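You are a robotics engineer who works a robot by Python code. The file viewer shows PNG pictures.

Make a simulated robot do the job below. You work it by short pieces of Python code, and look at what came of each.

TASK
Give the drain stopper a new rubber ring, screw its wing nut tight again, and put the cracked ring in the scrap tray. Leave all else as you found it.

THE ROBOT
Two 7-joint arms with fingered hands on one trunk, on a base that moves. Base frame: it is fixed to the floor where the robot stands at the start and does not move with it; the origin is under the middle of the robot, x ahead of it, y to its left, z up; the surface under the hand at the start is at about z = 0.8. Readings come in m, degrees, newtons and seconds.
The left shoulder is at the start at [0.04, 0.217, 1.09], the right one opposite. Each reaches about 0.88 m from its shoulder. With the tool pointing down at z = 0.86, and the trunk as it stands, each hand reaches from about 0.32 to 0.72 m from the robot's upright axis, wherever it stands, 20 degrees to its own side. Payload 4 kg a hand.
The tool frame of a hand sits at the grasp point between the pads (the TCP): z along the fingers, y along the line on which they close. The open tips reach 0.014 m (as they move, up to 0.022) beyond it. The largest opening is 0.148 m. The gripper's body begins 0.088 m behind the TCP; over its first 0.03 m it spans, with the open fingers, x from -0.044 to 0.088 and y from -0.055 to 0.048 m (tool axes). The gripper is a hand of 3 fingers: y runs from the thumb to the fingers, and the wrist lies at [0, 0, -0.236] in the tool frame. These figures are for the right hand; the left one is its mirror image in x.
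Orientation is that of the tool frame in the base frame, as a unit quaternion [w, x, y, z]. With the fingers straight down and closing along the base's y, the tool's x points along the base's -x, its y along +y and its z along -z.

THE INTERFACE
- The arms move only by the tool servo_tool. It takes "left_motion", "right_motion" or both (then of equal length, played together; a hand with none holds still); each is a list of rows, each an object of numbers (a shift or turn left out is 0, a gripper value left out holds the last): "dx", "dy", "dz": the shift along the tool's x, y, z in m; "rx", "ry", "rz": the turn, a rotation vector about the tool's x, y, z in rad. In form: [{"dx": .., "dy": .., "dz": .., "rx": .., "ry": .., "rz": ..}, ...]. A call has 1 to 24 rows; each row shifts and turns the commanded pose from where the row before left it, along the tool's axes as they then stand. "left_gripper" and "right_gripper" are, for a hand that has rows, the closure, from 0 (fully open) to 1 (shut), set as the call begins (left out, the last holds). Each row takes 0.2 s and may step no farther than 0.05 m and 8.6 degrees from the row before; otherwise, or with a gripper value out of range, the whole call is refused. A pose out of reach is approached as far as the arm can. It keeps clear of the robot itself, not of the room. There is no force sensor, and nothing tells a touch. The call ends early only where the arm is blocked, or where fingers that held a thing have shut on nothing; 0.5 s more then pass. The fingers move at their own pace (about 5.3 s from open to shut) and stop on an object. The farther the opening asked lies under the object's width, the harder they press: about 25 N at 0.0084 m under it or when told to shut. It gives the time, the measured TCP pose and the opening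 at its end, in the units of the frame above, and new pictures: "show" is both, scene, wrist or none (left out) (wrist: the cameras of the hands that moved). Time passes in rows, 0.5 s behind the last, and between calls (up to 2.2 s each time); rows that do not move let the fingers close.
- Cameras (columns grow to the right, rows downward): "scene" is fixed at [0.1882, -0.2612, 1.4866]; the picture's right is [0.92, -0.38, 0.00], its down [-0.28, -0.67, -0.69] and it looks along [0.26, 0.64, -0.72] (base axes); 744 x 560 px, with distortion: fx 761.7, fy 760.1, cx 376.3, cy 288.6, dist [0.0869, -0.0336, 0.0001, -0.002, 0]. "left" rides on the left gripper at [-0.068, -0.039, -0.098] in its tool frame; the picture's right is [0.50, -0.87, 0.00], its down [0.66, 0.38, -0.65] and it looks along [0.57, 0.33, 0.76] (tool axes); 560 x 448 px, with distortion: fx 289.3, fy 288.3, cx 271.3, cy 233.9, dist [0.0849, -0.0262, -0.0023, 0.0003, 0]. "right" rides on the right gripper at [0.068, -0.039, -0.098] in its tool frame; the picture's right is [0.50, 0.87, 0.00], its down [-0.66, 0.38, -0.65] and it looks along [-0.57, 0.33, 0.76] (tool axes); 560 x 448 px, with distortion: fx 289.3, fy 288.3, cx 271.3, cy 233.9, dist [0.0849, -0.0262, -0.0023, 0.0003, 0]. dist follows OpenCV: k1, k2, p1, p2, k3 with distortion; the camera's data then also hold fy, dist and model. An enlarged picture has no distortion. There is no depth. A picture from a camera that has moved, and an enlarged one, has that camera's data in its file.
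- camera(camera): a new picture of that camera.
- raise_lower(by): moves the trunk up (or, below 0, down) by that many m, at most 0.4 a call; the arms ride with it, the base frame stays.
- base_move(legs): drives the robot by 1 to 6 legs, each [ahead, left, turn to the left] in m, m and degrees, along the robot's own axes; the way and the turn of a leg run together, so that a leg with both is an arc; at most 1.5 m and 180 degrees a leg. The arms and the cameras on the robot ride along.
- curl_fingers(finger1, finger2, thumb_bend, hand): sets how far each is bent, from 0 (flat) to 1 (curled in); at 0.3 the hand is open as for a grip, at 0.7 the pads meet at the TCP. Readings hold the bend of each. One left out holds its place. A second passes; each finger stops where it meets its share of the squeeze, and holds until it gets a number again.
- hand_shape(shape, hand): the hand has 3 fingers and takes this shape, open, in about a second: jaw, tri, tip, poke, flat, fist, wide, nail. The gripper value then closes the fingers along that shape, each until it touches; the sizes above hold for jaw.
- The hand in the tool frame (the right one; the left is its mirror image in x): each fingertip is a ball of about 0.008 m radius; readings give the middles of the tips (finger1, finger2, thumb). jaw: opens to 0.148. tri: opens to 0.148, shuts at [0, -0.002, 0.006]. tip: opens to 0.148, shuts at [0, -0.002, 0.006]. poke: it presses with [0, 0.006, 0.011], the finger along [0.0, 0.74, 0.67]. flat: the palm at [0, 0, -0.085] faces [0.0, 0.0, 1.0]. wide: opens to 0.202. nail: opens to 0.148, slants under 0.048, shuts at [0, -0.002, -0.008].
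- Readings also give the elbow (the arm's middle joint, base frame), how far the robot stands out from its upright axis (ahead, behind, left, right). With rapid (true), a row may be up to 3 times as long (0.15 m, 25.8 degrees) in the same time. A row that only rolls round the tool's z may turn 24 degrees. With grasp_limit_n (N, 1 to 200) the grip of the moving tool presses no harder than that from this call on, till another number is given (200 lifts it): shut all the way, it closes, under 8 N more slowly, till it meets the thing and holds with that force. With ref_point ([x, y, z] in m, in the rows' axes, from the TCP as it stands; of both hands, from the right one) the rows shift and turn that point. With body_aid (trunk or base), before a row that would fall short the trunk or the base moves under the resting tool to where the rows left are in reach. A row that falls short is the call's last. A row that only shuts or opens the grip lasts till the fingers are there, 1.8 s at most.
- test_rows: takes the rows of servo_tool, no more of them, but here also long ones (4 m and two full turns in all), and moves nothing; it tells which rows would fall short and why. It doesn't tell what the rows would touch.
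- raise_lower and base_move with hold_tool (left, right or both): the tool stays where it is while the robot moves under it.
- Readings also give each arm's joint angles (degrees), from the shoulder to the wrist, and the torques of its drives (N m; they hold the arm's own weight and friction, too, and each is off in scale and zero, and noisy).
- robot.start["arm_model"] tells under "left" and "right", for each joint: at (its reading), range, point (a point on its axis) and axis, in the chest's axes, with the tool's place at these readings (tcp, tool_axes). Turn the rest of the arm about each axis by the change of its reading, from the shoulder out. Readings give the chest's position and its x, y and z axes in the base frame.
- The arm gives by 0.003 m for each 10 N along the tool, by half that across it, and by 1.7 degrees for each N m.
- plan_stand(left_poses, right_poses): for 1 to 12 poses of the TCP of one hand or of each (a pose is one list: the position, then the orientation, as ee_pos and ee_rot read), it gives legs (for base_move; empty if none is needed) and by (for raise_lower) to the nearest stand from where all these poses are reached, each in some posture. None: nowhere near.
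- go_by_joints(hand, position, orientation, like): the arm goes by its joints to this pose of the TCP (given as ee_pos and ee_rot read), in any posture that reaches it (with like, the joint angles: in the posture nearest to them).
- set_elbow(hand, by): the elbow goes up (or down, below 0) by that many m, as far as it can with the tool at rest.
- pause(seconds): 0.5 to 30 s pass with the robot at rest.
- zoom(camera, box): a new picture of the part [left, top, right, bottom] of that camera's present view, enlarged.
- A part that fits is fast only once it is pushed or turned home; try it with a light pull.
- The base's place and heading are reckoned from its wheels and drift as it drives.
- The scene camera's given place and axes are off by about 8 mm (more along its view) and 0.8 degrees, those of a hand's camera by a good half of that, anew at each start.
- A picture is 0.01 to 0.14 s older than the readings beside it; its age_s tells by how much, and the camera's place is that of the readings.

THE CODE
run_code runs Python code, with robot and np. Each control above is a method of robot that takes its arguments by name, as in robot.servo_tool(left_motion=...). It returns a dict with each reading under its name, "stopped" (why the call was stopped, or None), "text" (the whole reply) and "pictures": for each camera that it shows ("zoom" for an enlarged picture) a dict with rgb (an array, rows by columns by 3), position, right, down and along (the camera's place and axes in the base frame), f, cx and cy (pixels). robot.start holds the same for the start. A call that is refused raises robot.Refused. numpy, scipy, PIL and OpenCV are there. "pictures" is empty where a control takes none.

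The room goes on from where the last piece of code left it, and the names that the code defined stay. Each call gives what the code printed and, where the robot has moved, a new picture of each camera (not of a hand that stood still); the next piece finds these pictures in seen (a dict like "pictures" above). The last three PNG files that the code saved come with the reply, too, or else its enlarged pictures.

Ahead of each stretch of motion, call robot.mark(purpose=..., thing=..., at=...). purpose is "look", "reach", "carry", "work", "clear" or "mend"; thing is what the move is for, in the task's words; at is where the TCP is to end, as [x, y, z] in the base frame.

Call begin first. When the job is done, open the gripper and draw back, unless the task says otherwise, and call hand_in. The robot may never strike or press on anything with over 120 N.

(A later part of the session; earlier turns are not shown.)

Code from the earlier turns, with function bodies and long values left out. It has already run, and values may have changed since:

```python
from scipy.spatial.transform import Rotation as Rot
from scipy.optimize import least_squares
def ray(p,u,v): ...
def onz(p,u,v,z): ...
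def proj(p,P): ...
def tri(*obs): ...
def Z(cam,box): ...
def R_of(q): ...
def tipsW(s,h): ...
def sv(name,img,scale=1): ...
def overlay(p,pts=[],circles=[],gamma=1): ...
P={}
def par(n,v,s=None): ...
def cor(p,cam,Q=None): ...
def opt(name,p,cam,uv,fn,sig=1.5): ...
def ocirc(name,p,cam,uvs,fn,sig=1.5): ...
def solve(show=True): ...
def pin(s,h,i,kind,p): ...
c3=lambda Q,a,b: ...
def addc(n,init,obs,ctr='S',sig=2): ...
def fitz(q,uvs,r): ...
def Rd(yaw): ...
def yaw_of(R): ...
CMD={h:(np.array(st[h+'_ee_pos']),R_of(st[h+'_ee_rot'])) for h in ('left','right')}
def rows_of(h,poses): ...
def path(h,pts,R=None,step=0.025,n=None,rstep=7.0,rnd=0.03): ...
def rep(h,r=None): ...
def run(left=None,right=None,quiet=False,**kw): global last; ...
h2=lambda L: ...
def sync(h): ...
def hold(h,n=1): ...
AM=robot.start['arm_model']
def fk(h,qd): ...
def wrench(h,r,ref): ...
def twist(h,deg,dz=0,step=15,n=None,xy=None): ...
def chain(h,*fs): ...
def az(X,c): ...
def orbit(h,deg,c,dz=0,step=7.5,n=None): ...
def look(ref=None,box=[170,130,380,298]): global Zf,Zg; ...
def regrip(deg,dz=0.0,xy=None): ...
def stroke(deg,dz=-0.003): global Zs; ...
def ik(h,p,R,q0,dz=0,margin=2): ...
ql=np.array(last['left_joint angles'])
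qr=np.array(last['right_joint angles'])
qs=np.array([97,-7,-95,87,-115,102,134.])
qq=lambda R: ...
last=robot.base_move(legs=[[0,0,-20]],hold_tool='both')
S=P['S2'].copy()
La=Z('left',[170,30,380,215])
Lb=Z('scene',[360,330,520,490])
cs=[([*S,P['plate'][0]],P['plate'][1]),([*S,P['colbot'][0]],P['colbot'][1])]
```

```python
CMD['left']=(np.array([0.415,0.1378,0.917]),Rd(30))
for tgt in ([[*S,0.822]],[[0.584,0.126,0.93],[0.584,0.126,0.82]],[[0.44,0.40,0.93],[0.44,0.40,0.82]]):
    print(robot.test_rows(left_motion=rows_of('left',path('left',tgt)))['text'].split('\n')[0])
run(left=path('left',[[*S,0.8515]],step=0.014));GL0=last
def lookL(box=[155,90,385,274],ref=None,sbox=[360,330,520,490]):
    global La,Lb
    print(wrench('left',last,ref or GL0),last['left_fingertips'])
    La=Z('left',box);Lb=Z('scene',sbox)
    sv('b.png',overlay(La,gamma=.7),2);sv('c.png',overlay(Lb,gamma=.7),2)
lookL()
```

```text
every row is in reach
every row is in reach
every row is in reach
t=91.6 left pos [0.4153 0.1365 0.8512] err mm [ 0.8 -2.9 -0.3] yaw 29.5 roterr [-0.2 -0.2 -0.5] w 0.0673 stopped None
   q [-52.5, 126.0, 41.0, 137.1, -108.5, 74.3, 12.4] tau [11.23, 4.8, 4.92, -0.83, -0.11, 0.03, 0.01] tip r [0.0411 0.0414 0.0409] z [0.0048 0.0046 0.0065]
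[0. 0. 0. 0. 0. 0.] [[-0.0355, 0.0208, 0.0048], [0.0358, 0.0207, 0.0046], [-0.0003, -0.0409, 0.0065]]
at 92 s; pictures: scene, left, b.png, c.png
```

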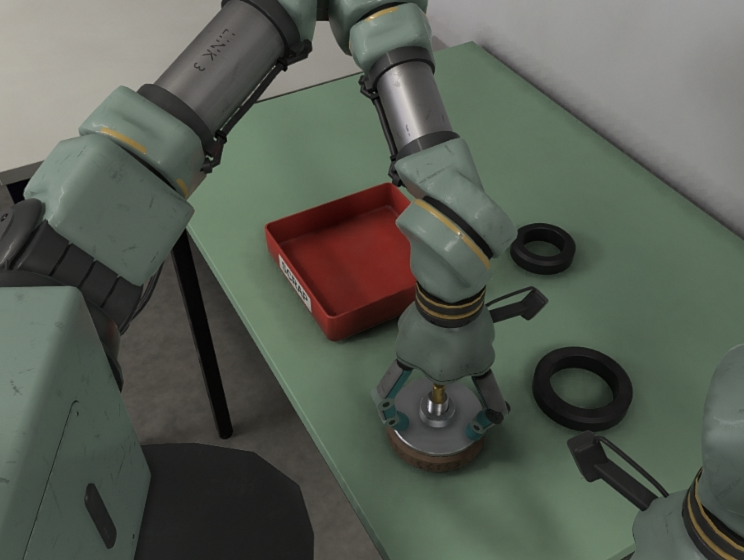

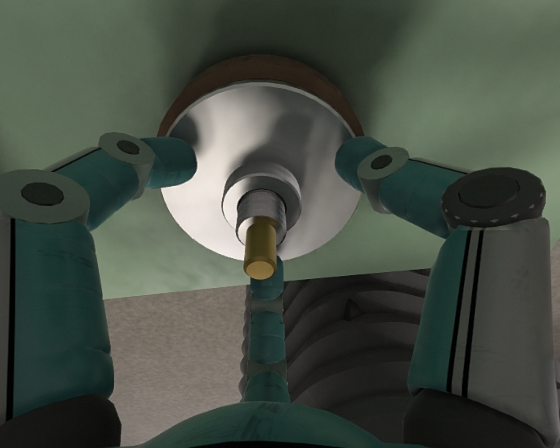

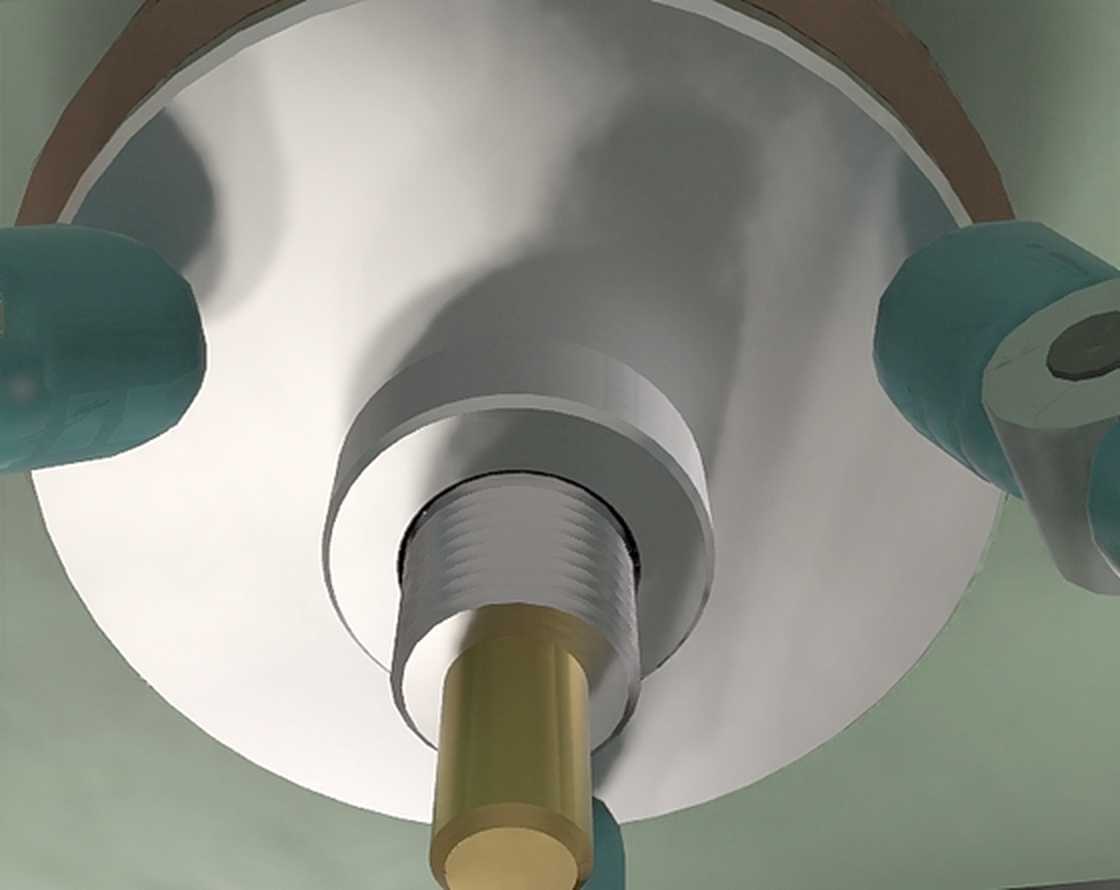

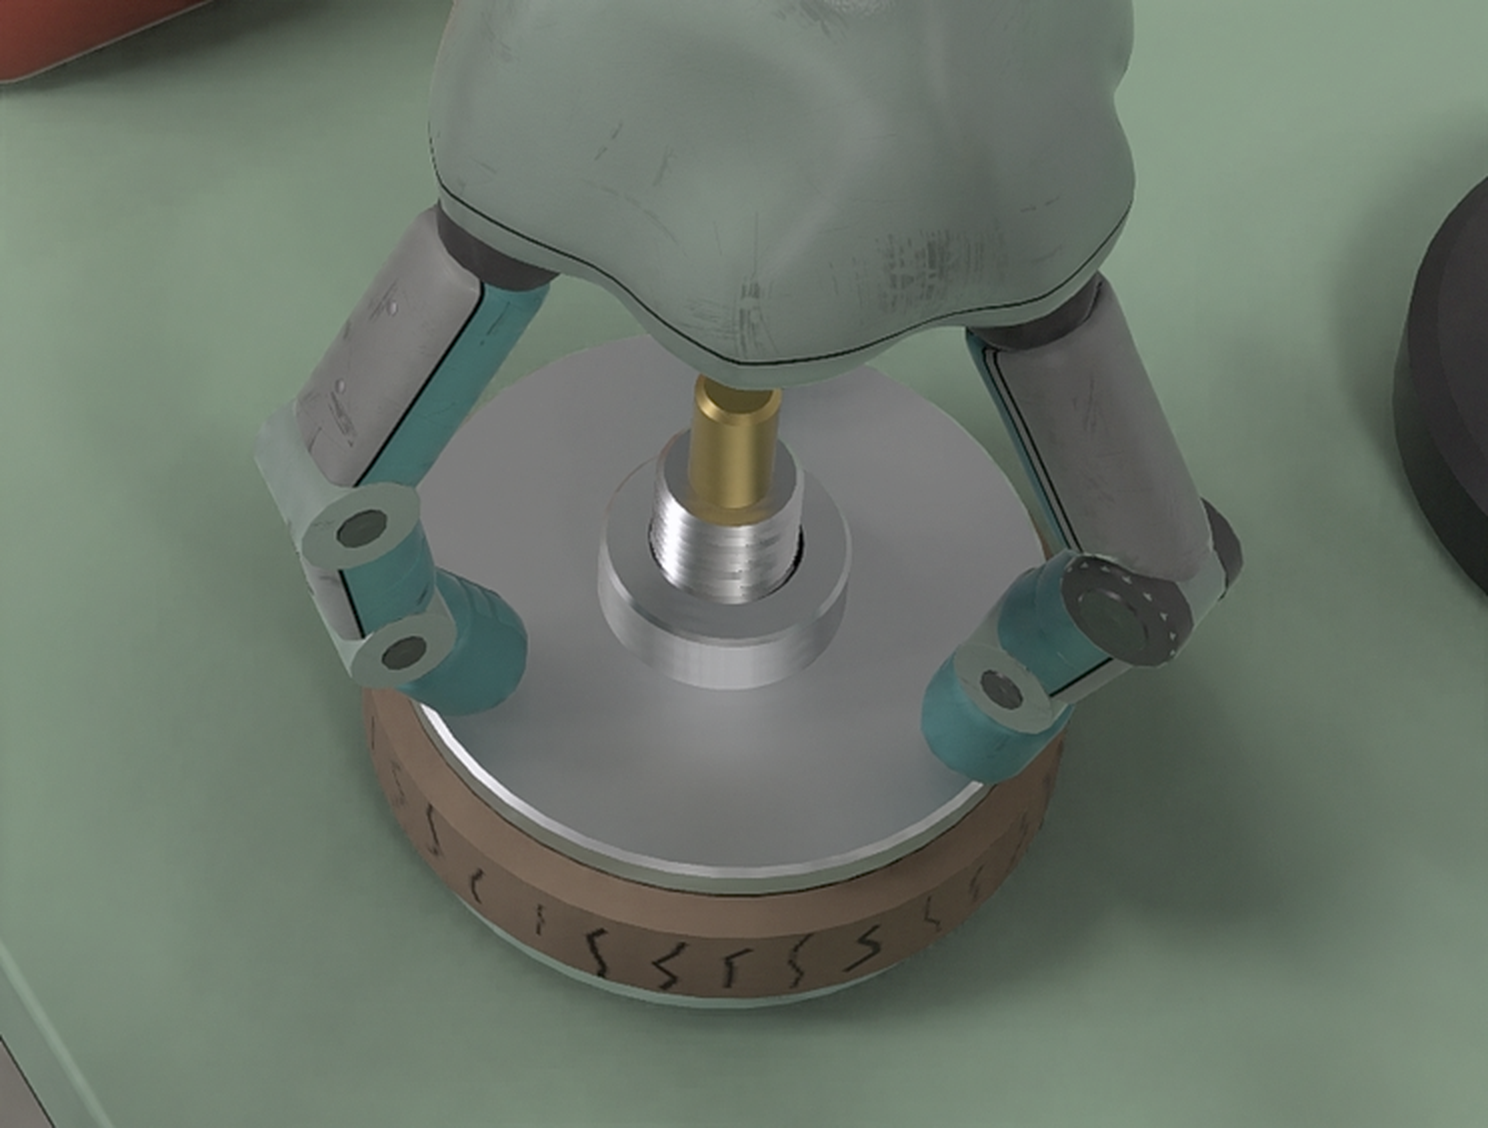

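```python
p=CMD['left'][0]
run(left=[(p+[-0.0005,0.0022,-0.0005],Rd(30))]*6,left_gripper=1.0);print(last['left_fingertips'])
PL0=last
La=Z('left',[155,110,385,294]);sv('a.png',overlay(La,gamma=.7),2)
if 0.026<last['left_grip_width']<0.04:
    robot.mark(purpose='carry',thing='top plate of the drain stopper',at=[0.495,0.242,0.824])
    run(left=twist('left',0,0.018,n=4))
lookL([155,90,385,274])
```

```text
t=93.5 left pos [0.415  0.1388 0.8504] err mm [ 1.  -2.8 -0.6] yaw 29.5 roterr [-0.2 -0.1 -0.5] w 0.0304 stopped None
   q [-52.3, 125.6, 40.7, 137.2, -108.7, 74.4, 12.1] tau [10.21, 5.71, 4.58, -0.96, -0.07, 0.0, 0.05] tip r [0.0217 0.0215 0.0217] z [0.0048 0.0064 0.0045]
[[-0.0187, 0.011, 0.0048], [0.0185, 0.0109, 0.0064], [0.0006, -0.0217, 0.0045]]
t=95.0 left pos [0.4135 0.1393 0.8691] err mm [-0.5 -2.3  0.1] yaw 29.7 roterr [-0.2 -0.2 -0.3] w 0.0308 stopped None
   q [-49.1, 125.3, 41.2, 137.2, -105.7, 76.1, 10.0] tau [11.33, 6.26, 5.07, -1.55, 0.02, 0.05, -0.03] tip r [0.0217 0.0219 0.0217] z [0.0048 0.0052 0.0045]
[ 1.39 -0.9   1.01  0.17  0.43 -0.02] [[-0.0187, 0.011, 0.0048], [0.0191, 0.0108, 0.0052], [0.0006, -0.0217, 0.0045]]
at 95 s; pictures: scene, left, a.png, b.png, c.png
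```

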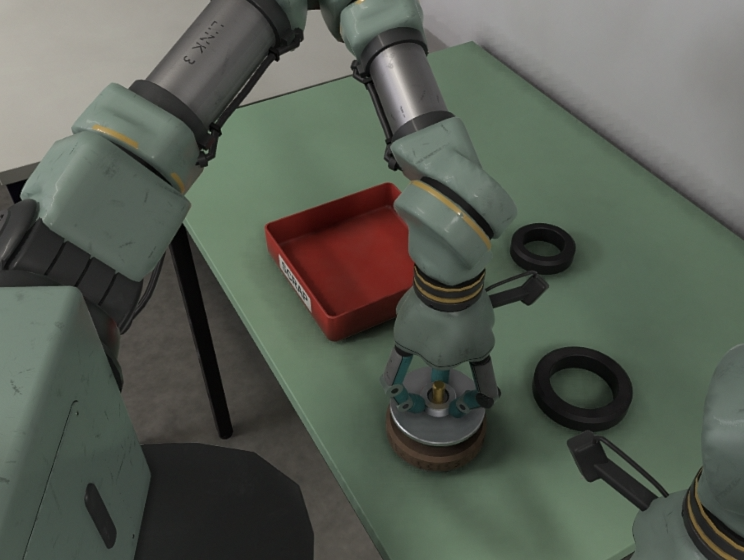

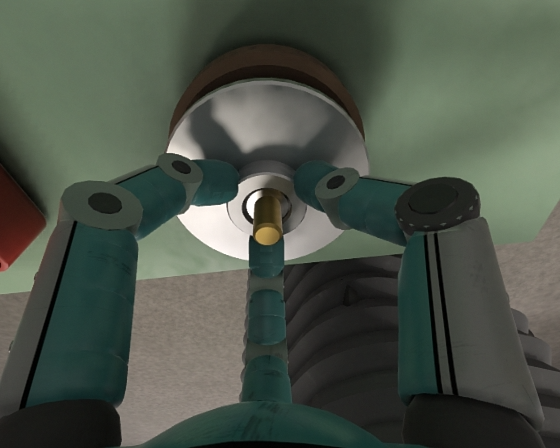

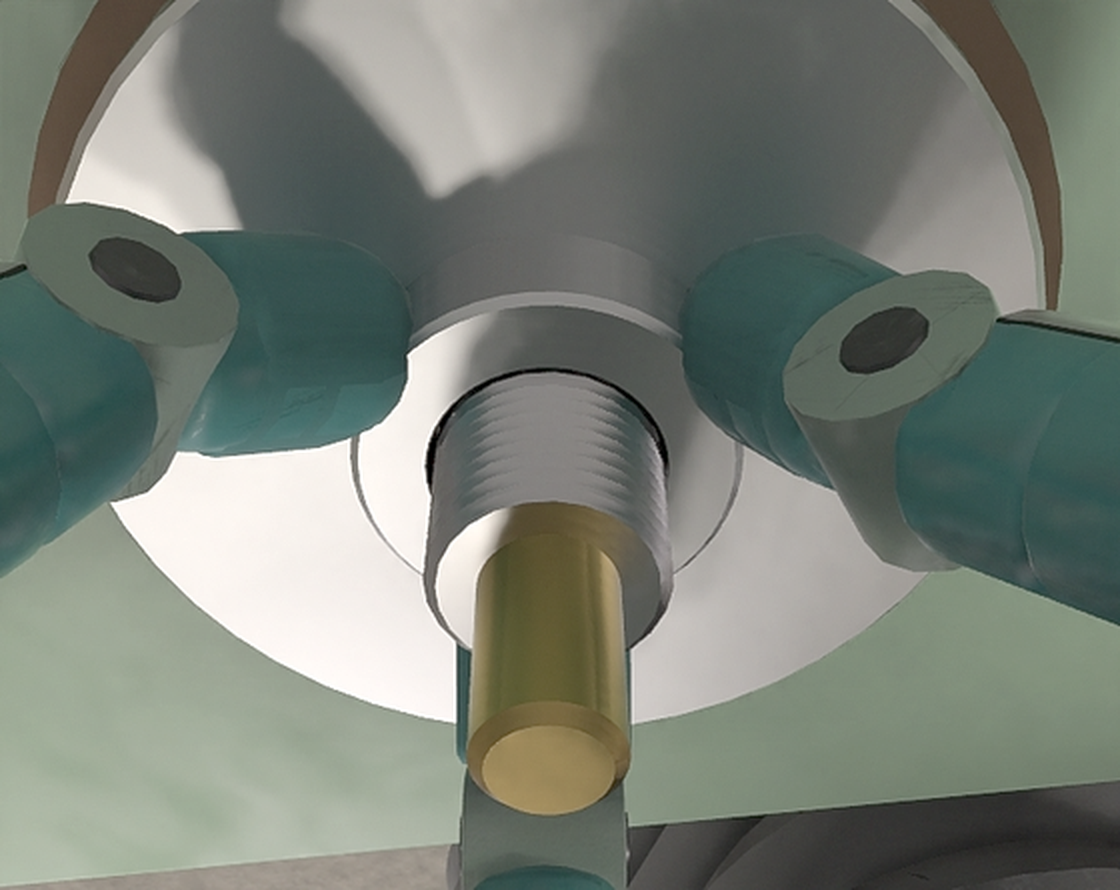

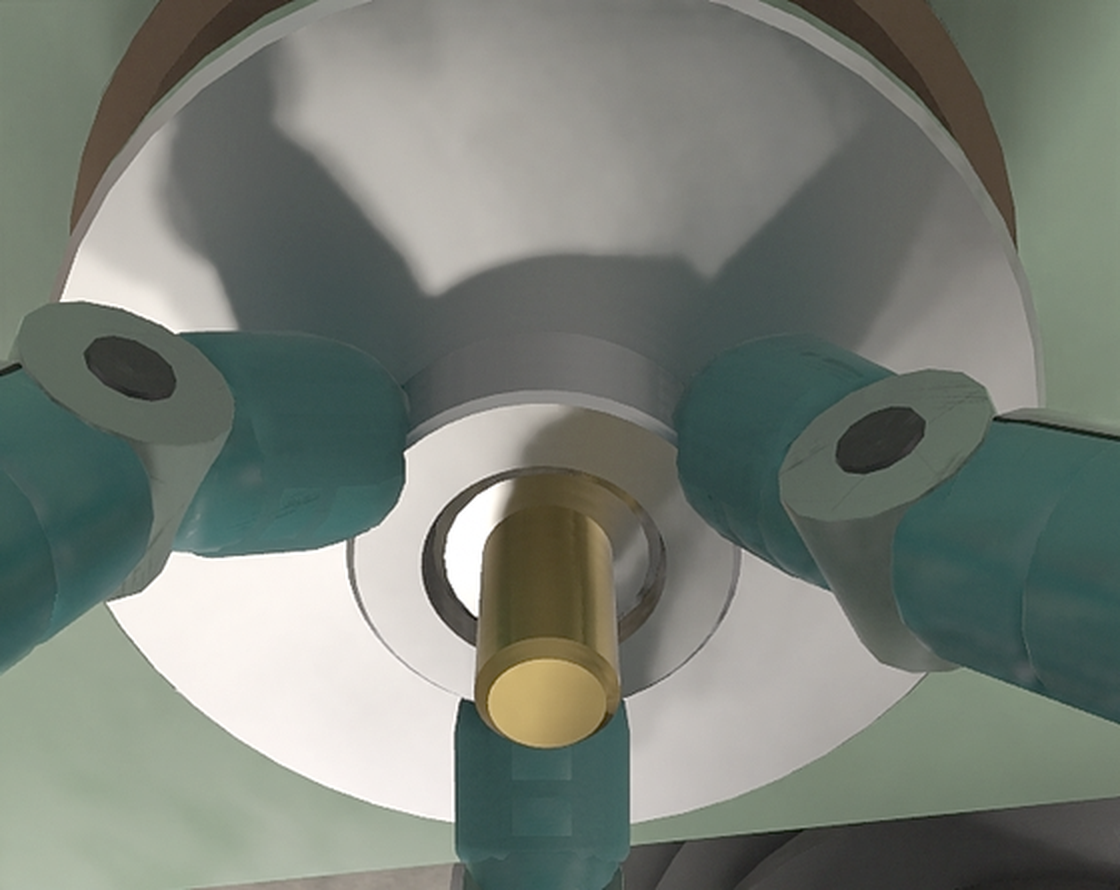

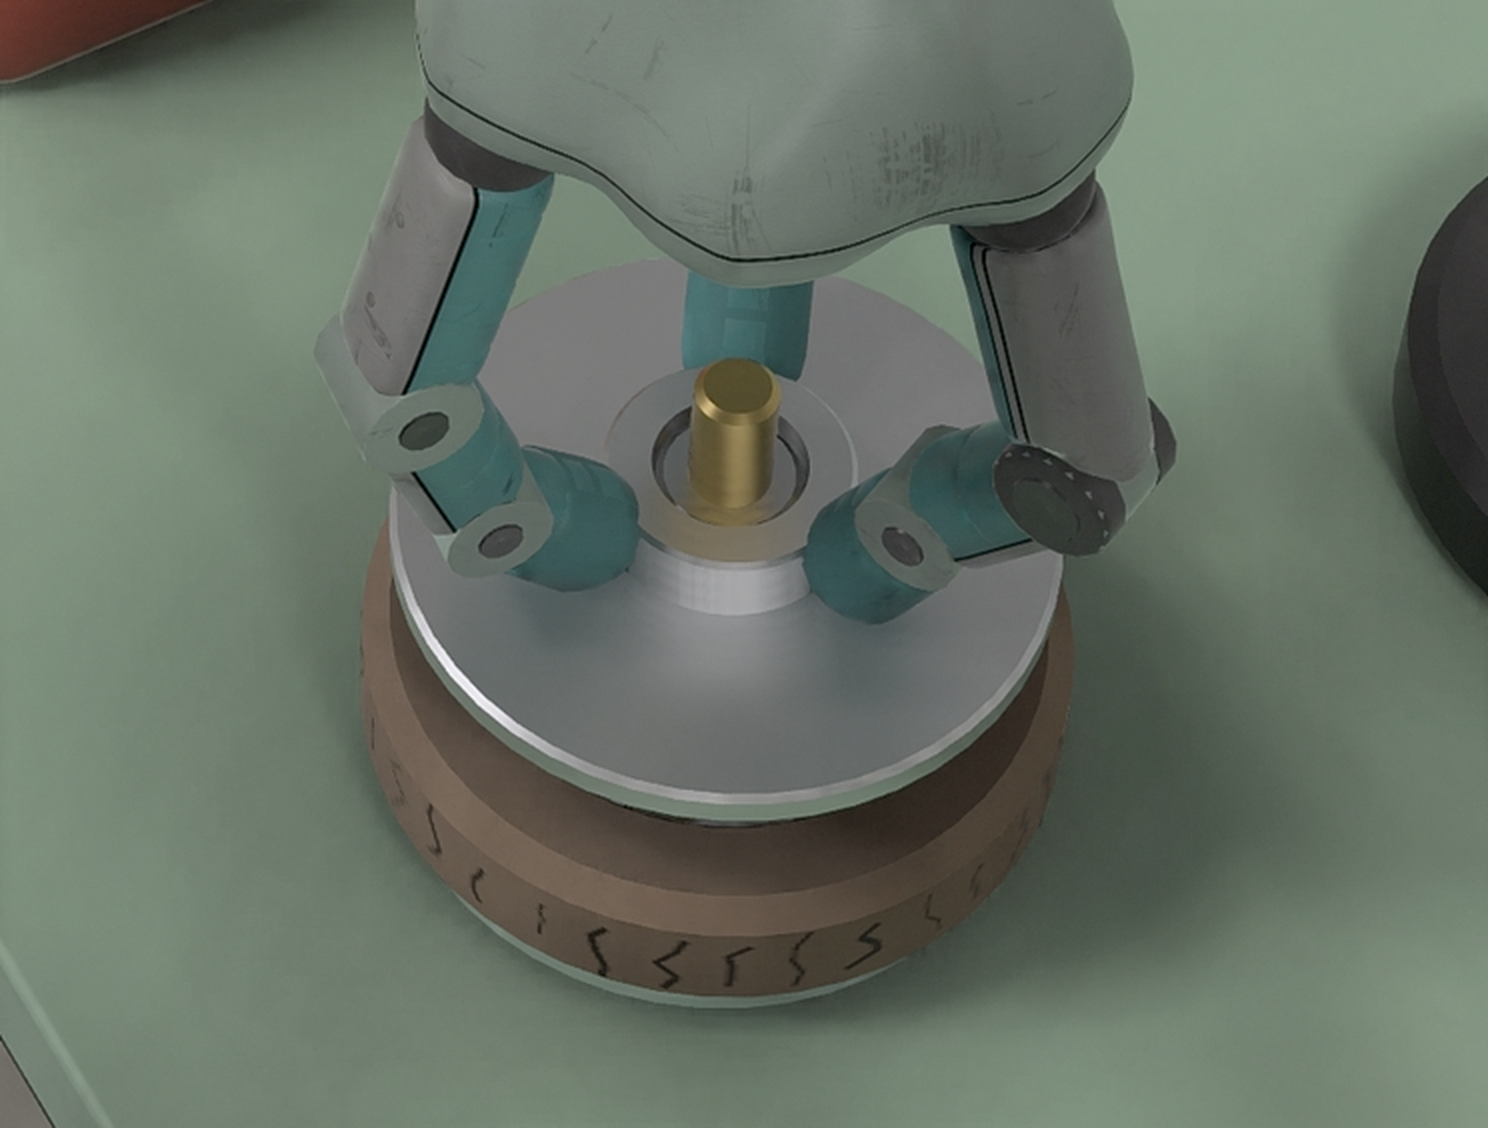

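```python
PL_ON=dict(r=last,cmd=CMD['left'],Z=La)
CMD['left']=(CMD['left'][0]+[0.0003,-0.0025,-0.0003],Rd(30))
p=CMD['left'][0];PK=np.array([0.500,0.238])
ps=chain('left',lambda:twist('left',0,0.042,n=3),lambda:path('left',[[p[0],p[1],0.925],[*PK,0.92],[*PK,0.832]],step=0.025,rnd=0.025),lambda:twist('left',0,-0.0115,n=3))
t=robot.test_rows(left_motion=rows_of('left',ps))['text'];print(t)
if t.startswith('every'): run(left=ps)
lookL([145,60,395,260],sbox=[360,270,600,490])
```

```text
every row is in reach
left fingertips at the last pose, as now bent (base frame): [[0.512, 0.257, 0.816], [0.479, 0.238, 0.816], [0.512, 0.219, 0.816]]
t=98.9 left pos [0.5021 0.2376 0.8269] err mm [ 2.1 -0.4  6.4] yaw 29.7 roterr [-0.2 -0.2 -0.3] w 0.0312 stopped None
   q [-48.2, 114.2, 30.2, 118.1, -106.5, 76.0, -18.8] tau [6.05, 7.65, 3.87, -0.82, -0.06, -0.84, -0.14] tip r [0.0217 0.0219 0.0217] z [0.0048 0.0052 0.0045]
[  6.58  -5.65 -13.03   0.53   0.78  -0.14] [[-0.0187, 0.011, 0.0048], [0.0191, 0.0108, 0.0052], [0.0006, -0.0217, 0.0045]]
at 99 s; pictures: scene, left, b.png, c.png
```

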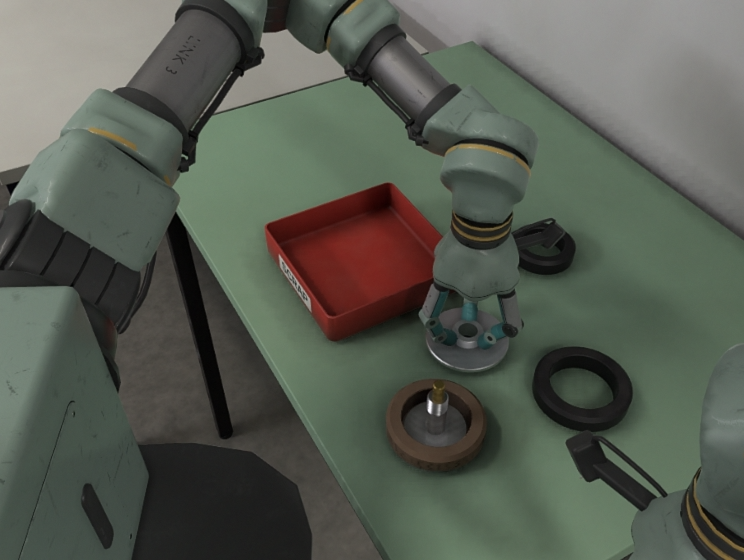

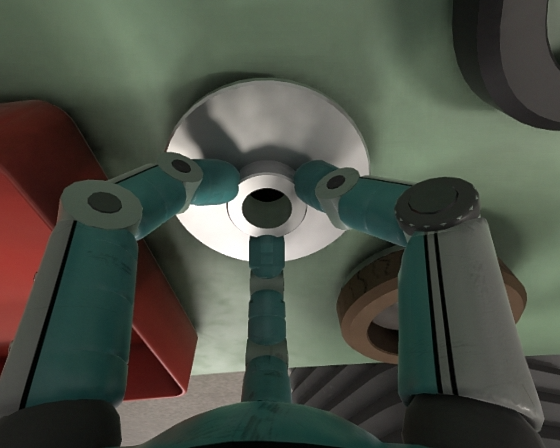

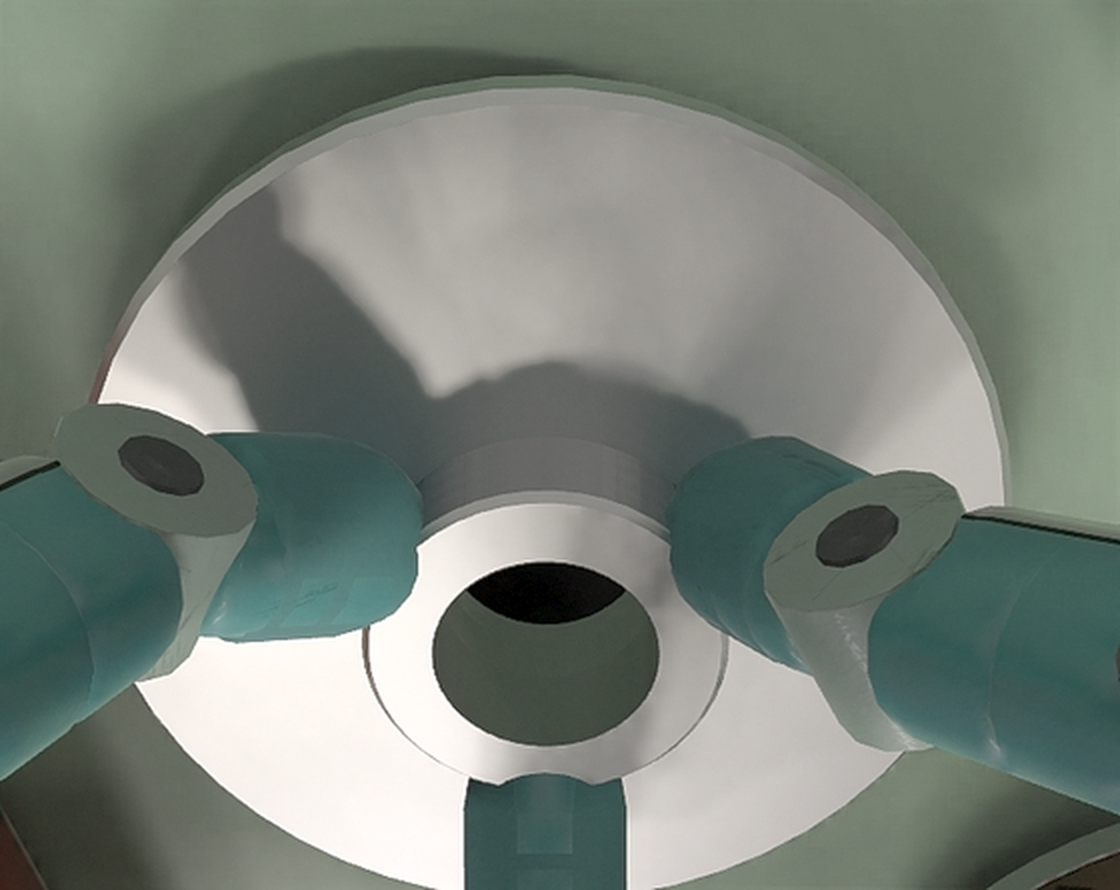

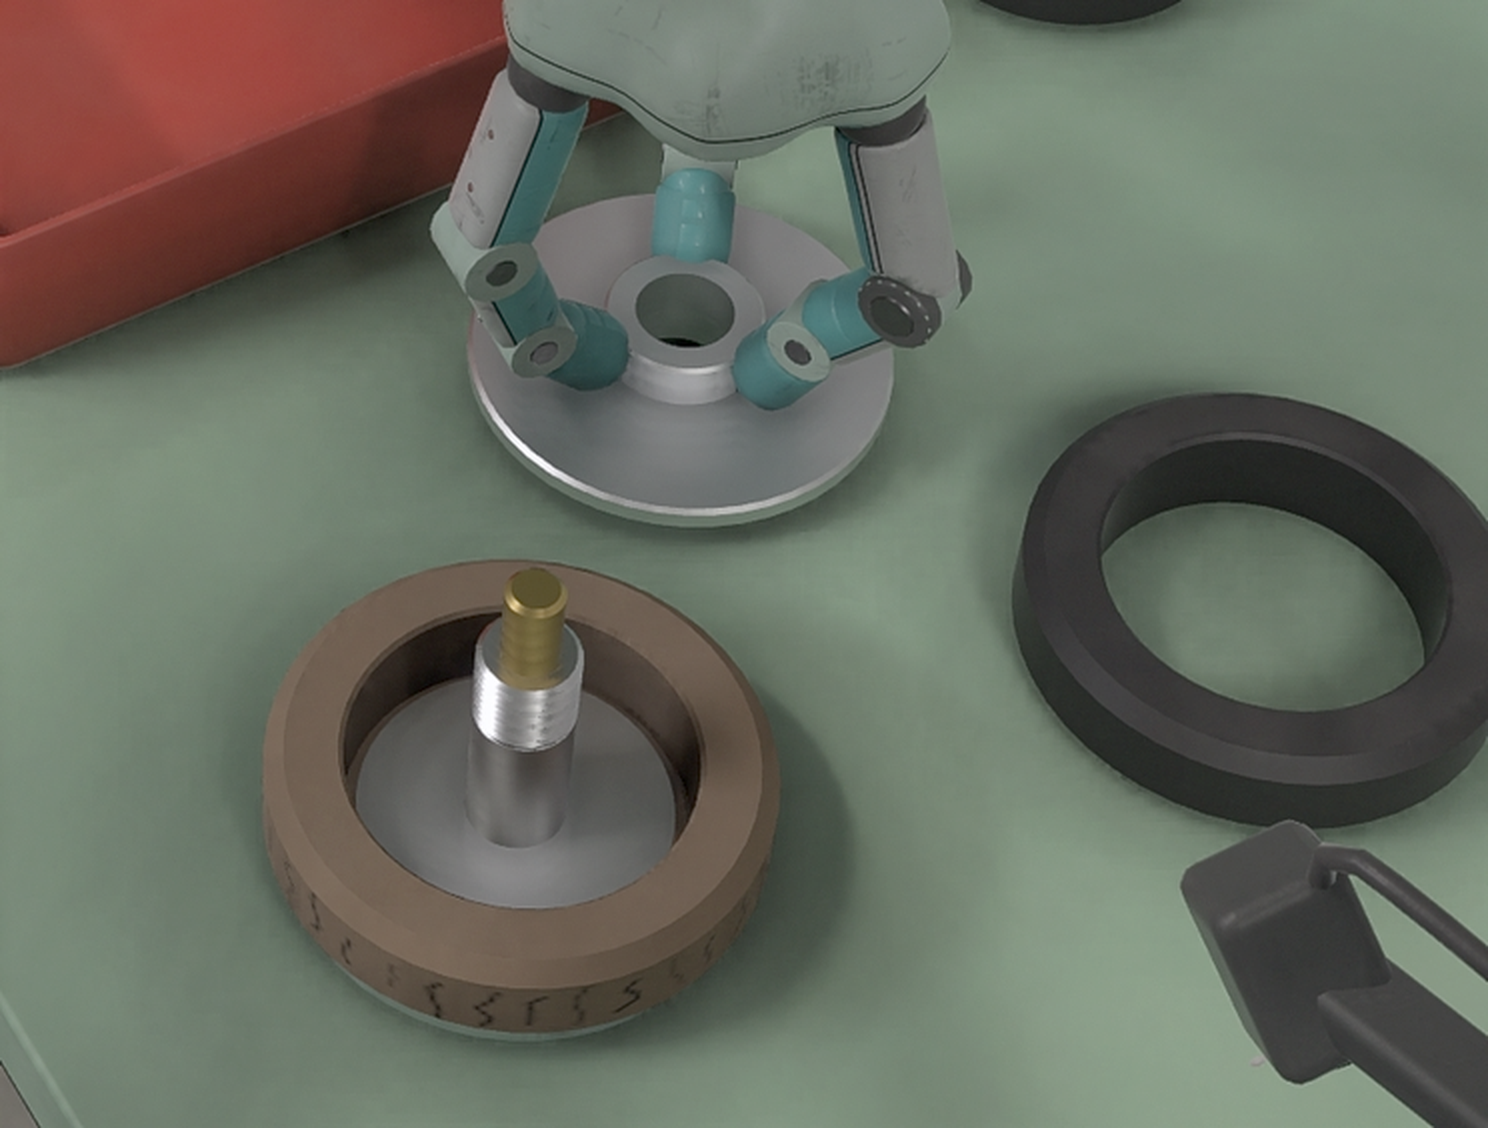

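```python
PL_PARK=last;Lb_old=Lb
p=CMD['left'][0];S=P['S2'].copy()
robot.mark(purpose='clear',thing='top plate of the drain stopper',at=[0.5,0.238,0.827])
run(left=twist('left',0,0.005,n=2),left_gripper=0.13,quiet=True);print(last['left_grip_width'])
robot.mark(purpose='reach',thing='cracked ring',at=[float(S[0]),float(S[1]),0.826])
ps=chain('left',lambda:path('left',[[p[0],p[1],0.915],[*S,0.915],[*S,0.852]],step=0.022,rnd=0.03),lambda:twist('left',0,-0.026,n=3))
run(left=ps)
lookL([100,40,440,312],sbox=[340,290,560,500])
```

```text
0.1302
t=104.8 left pos [0.4138 0.1416 0.827 ] err mm [-0.7  2.2  1. ] yaw 29.5 roterr [-0.2 -0.2 -0.5] w 0.1302 stopped None
   q [-53.8, 127.5, 36.3, 137.1, -111.4, 68.9, 16.1] tau [11.49, 4.96, 4.59, -1.29, -0.04, -0.05, -0.09] tip r [0.0726 0.0721 0.0715] z [0.0055 0.0058 0.0063]
[ 0.79  0.35 -0.3  -0.14  0.25 -0.09] [[-0.0624, 0.0371, 0.0055], [0.0631, 0.0349, 0.0058], [0.0001, -0.0715, 0.0063]]
at 105 s; pictures: scene, left, b.png, c.png
```

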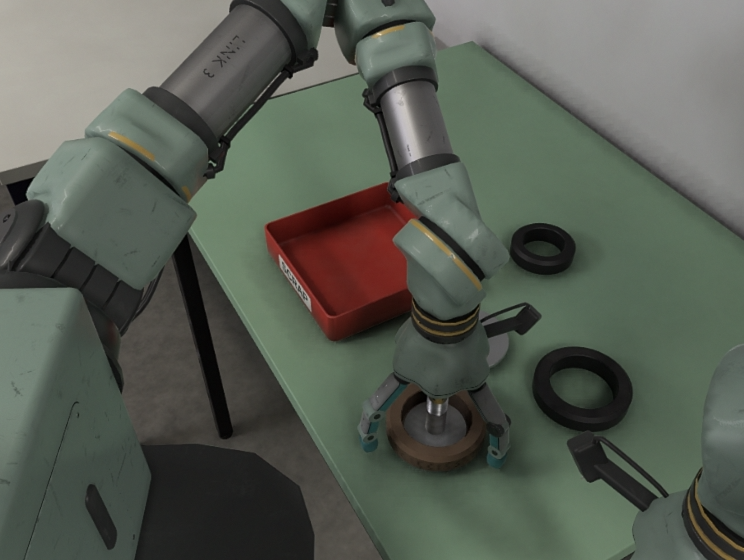

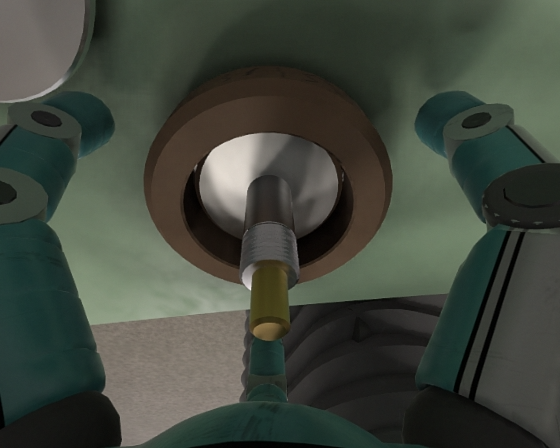

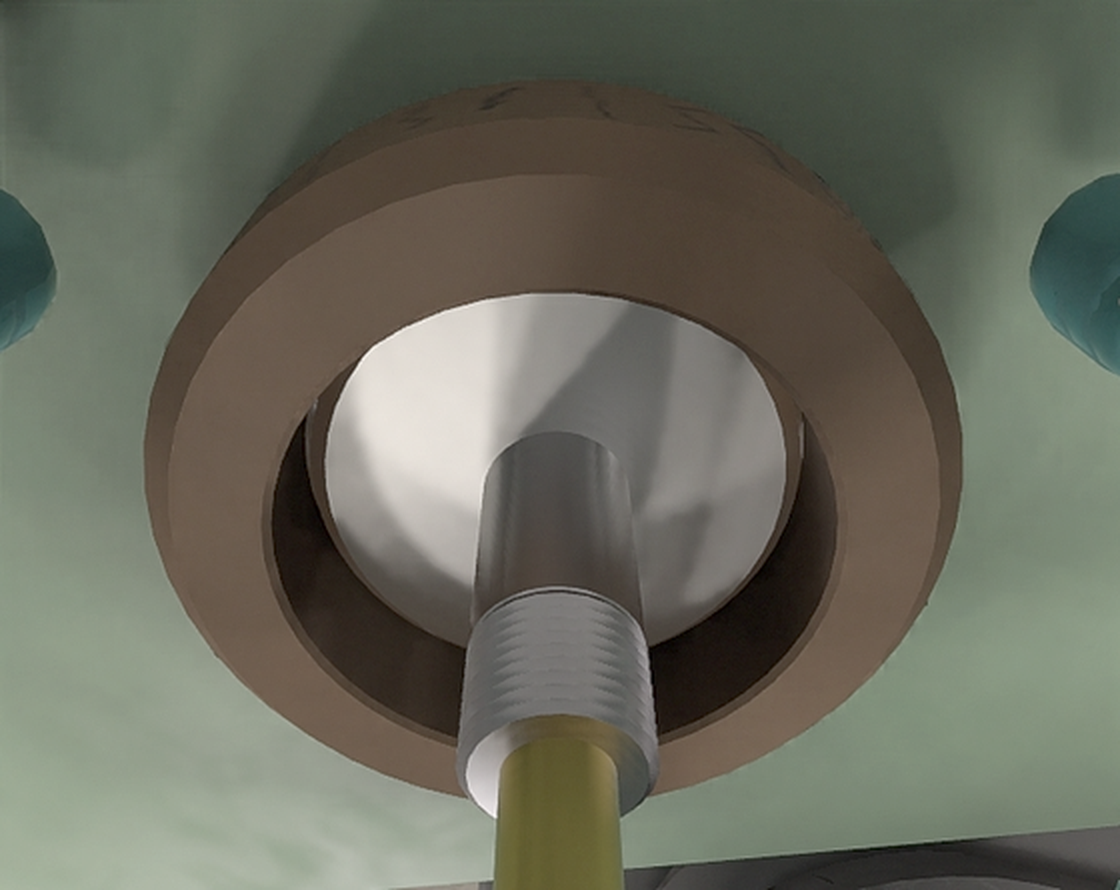

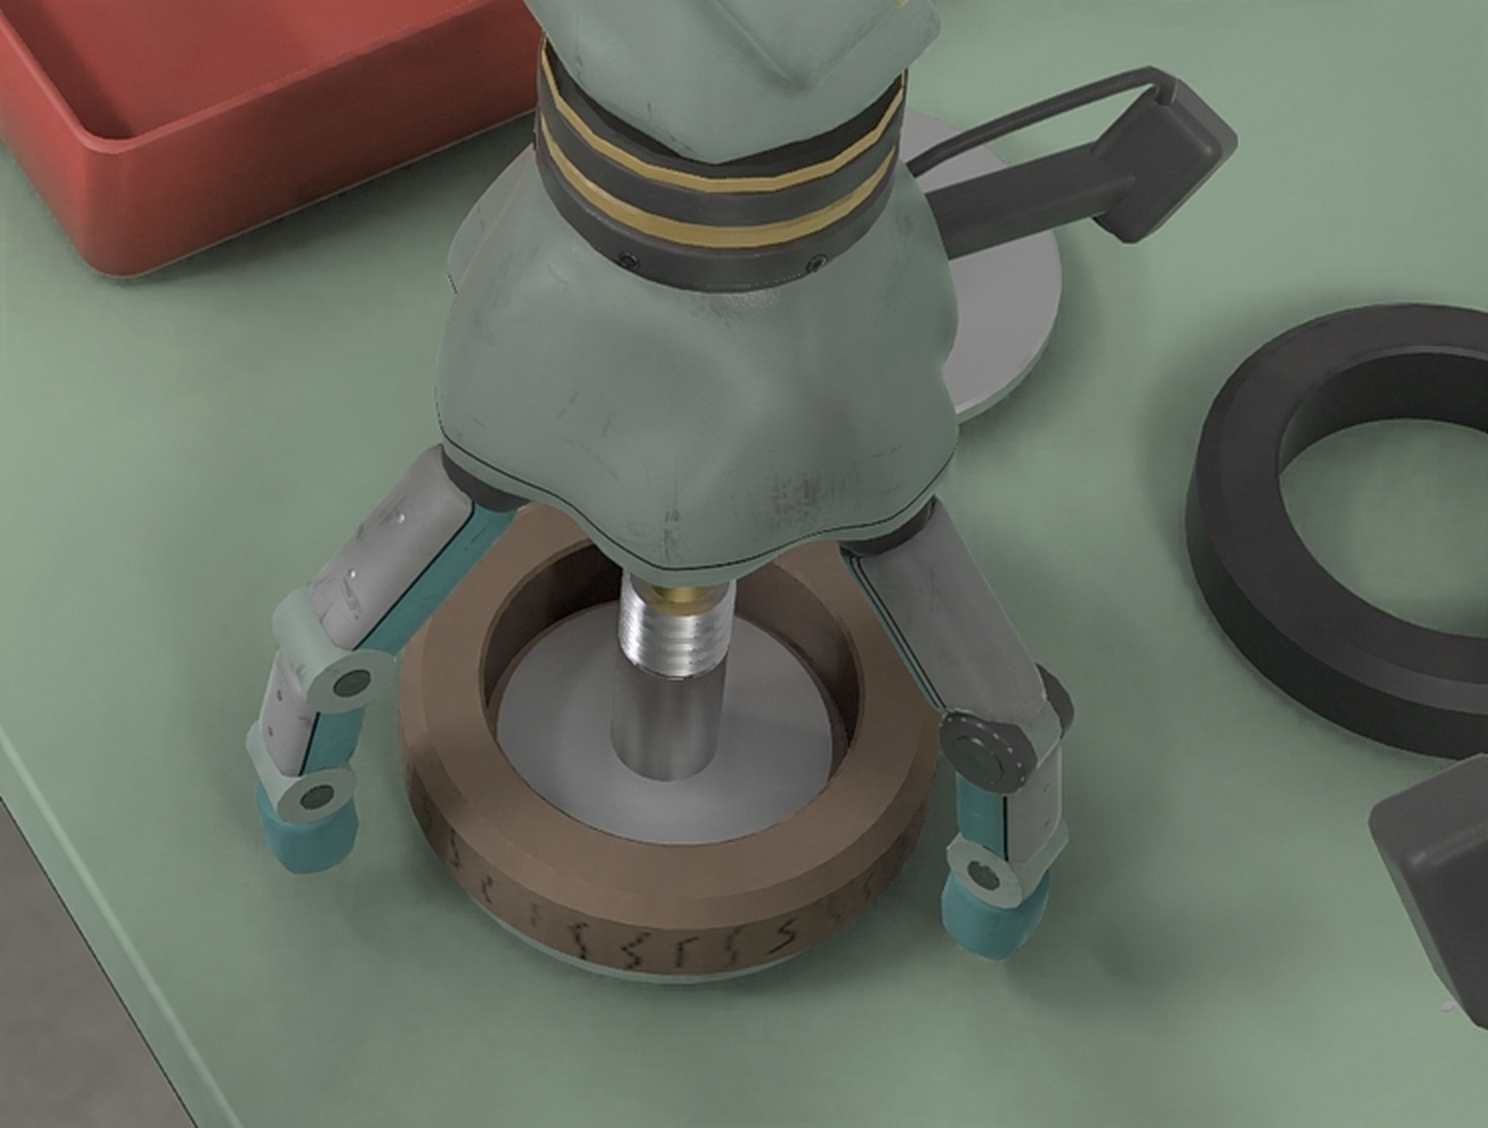

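```python
La_ring=La
p=CMD['left'][0]
run(left=[(p+[0.0003,-0.0013,-0.001],Rd(30))]*4,left_gripper=1.0);print(last['left_fingertips'])
RG0=last;La_rg0=Z('left',[100,60,440,332]);sv('a.png',overlay(La_rg0,gamma=.7),2)
if 0.09<last['left_grip_width']<0.11:
    robot.mark(purpose='carry',thing='cracked ring',at=[0.435,0.40,0.825])
    run(left=twist('left',0,0.02,n=3))
lookL([100,60,440,332],sbox=[340,290,560,500])
```

```text
t=106.3 left pos [0.4146 0.1393 0.8256] err mm [-0.2  1.2  0.6] yaw 29.7 roterr [-0.2 -0.2 -0.3] w 0.1019 stopped None
   q [-54.2, 127.8, 36.4, 137.0, -111.5, 68.7, 16.5] tau [10.93, 5.68, 5.05, -0.79, -0.2, -0.07, -0.01] tip r [0.0588 0.0591 0.0581] z [0.0058 0.0064 0.0068]
[[-0.0508, 0.0296, 0.0058], [0.0512, 0.0296, 0.0064], [-0.0002, -0.0581, 0.0068]]
t=107.7 left pos [0.415  0.1395 0.8457] err mm [0.2 1.4 0.7] yaw 29.7 roterr [-0.2 -0.2 -0.3] w 0.0942 stopped None
   q [-50.5, 127.5, 36.9, 137.2, -107.9, 70.4, 13.8] tau [12.15, 6.31, 5.26, -1.14, 0.08, 0.12, -0.07] tip r [0.0572 0.0579 0.0559] z [0.0051 0.0056 0.0062]
[ 0.37 -0.56  3.22  0.16  0.32 -0.07] [[-0.0496, 0.0285, 0.0051], [0.0501, 0.029, 0.0056], [-0.0001, -0.0559, 0.0062]]
at 108 s; pictures: scene, left, a.png, b.png, c.png
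```

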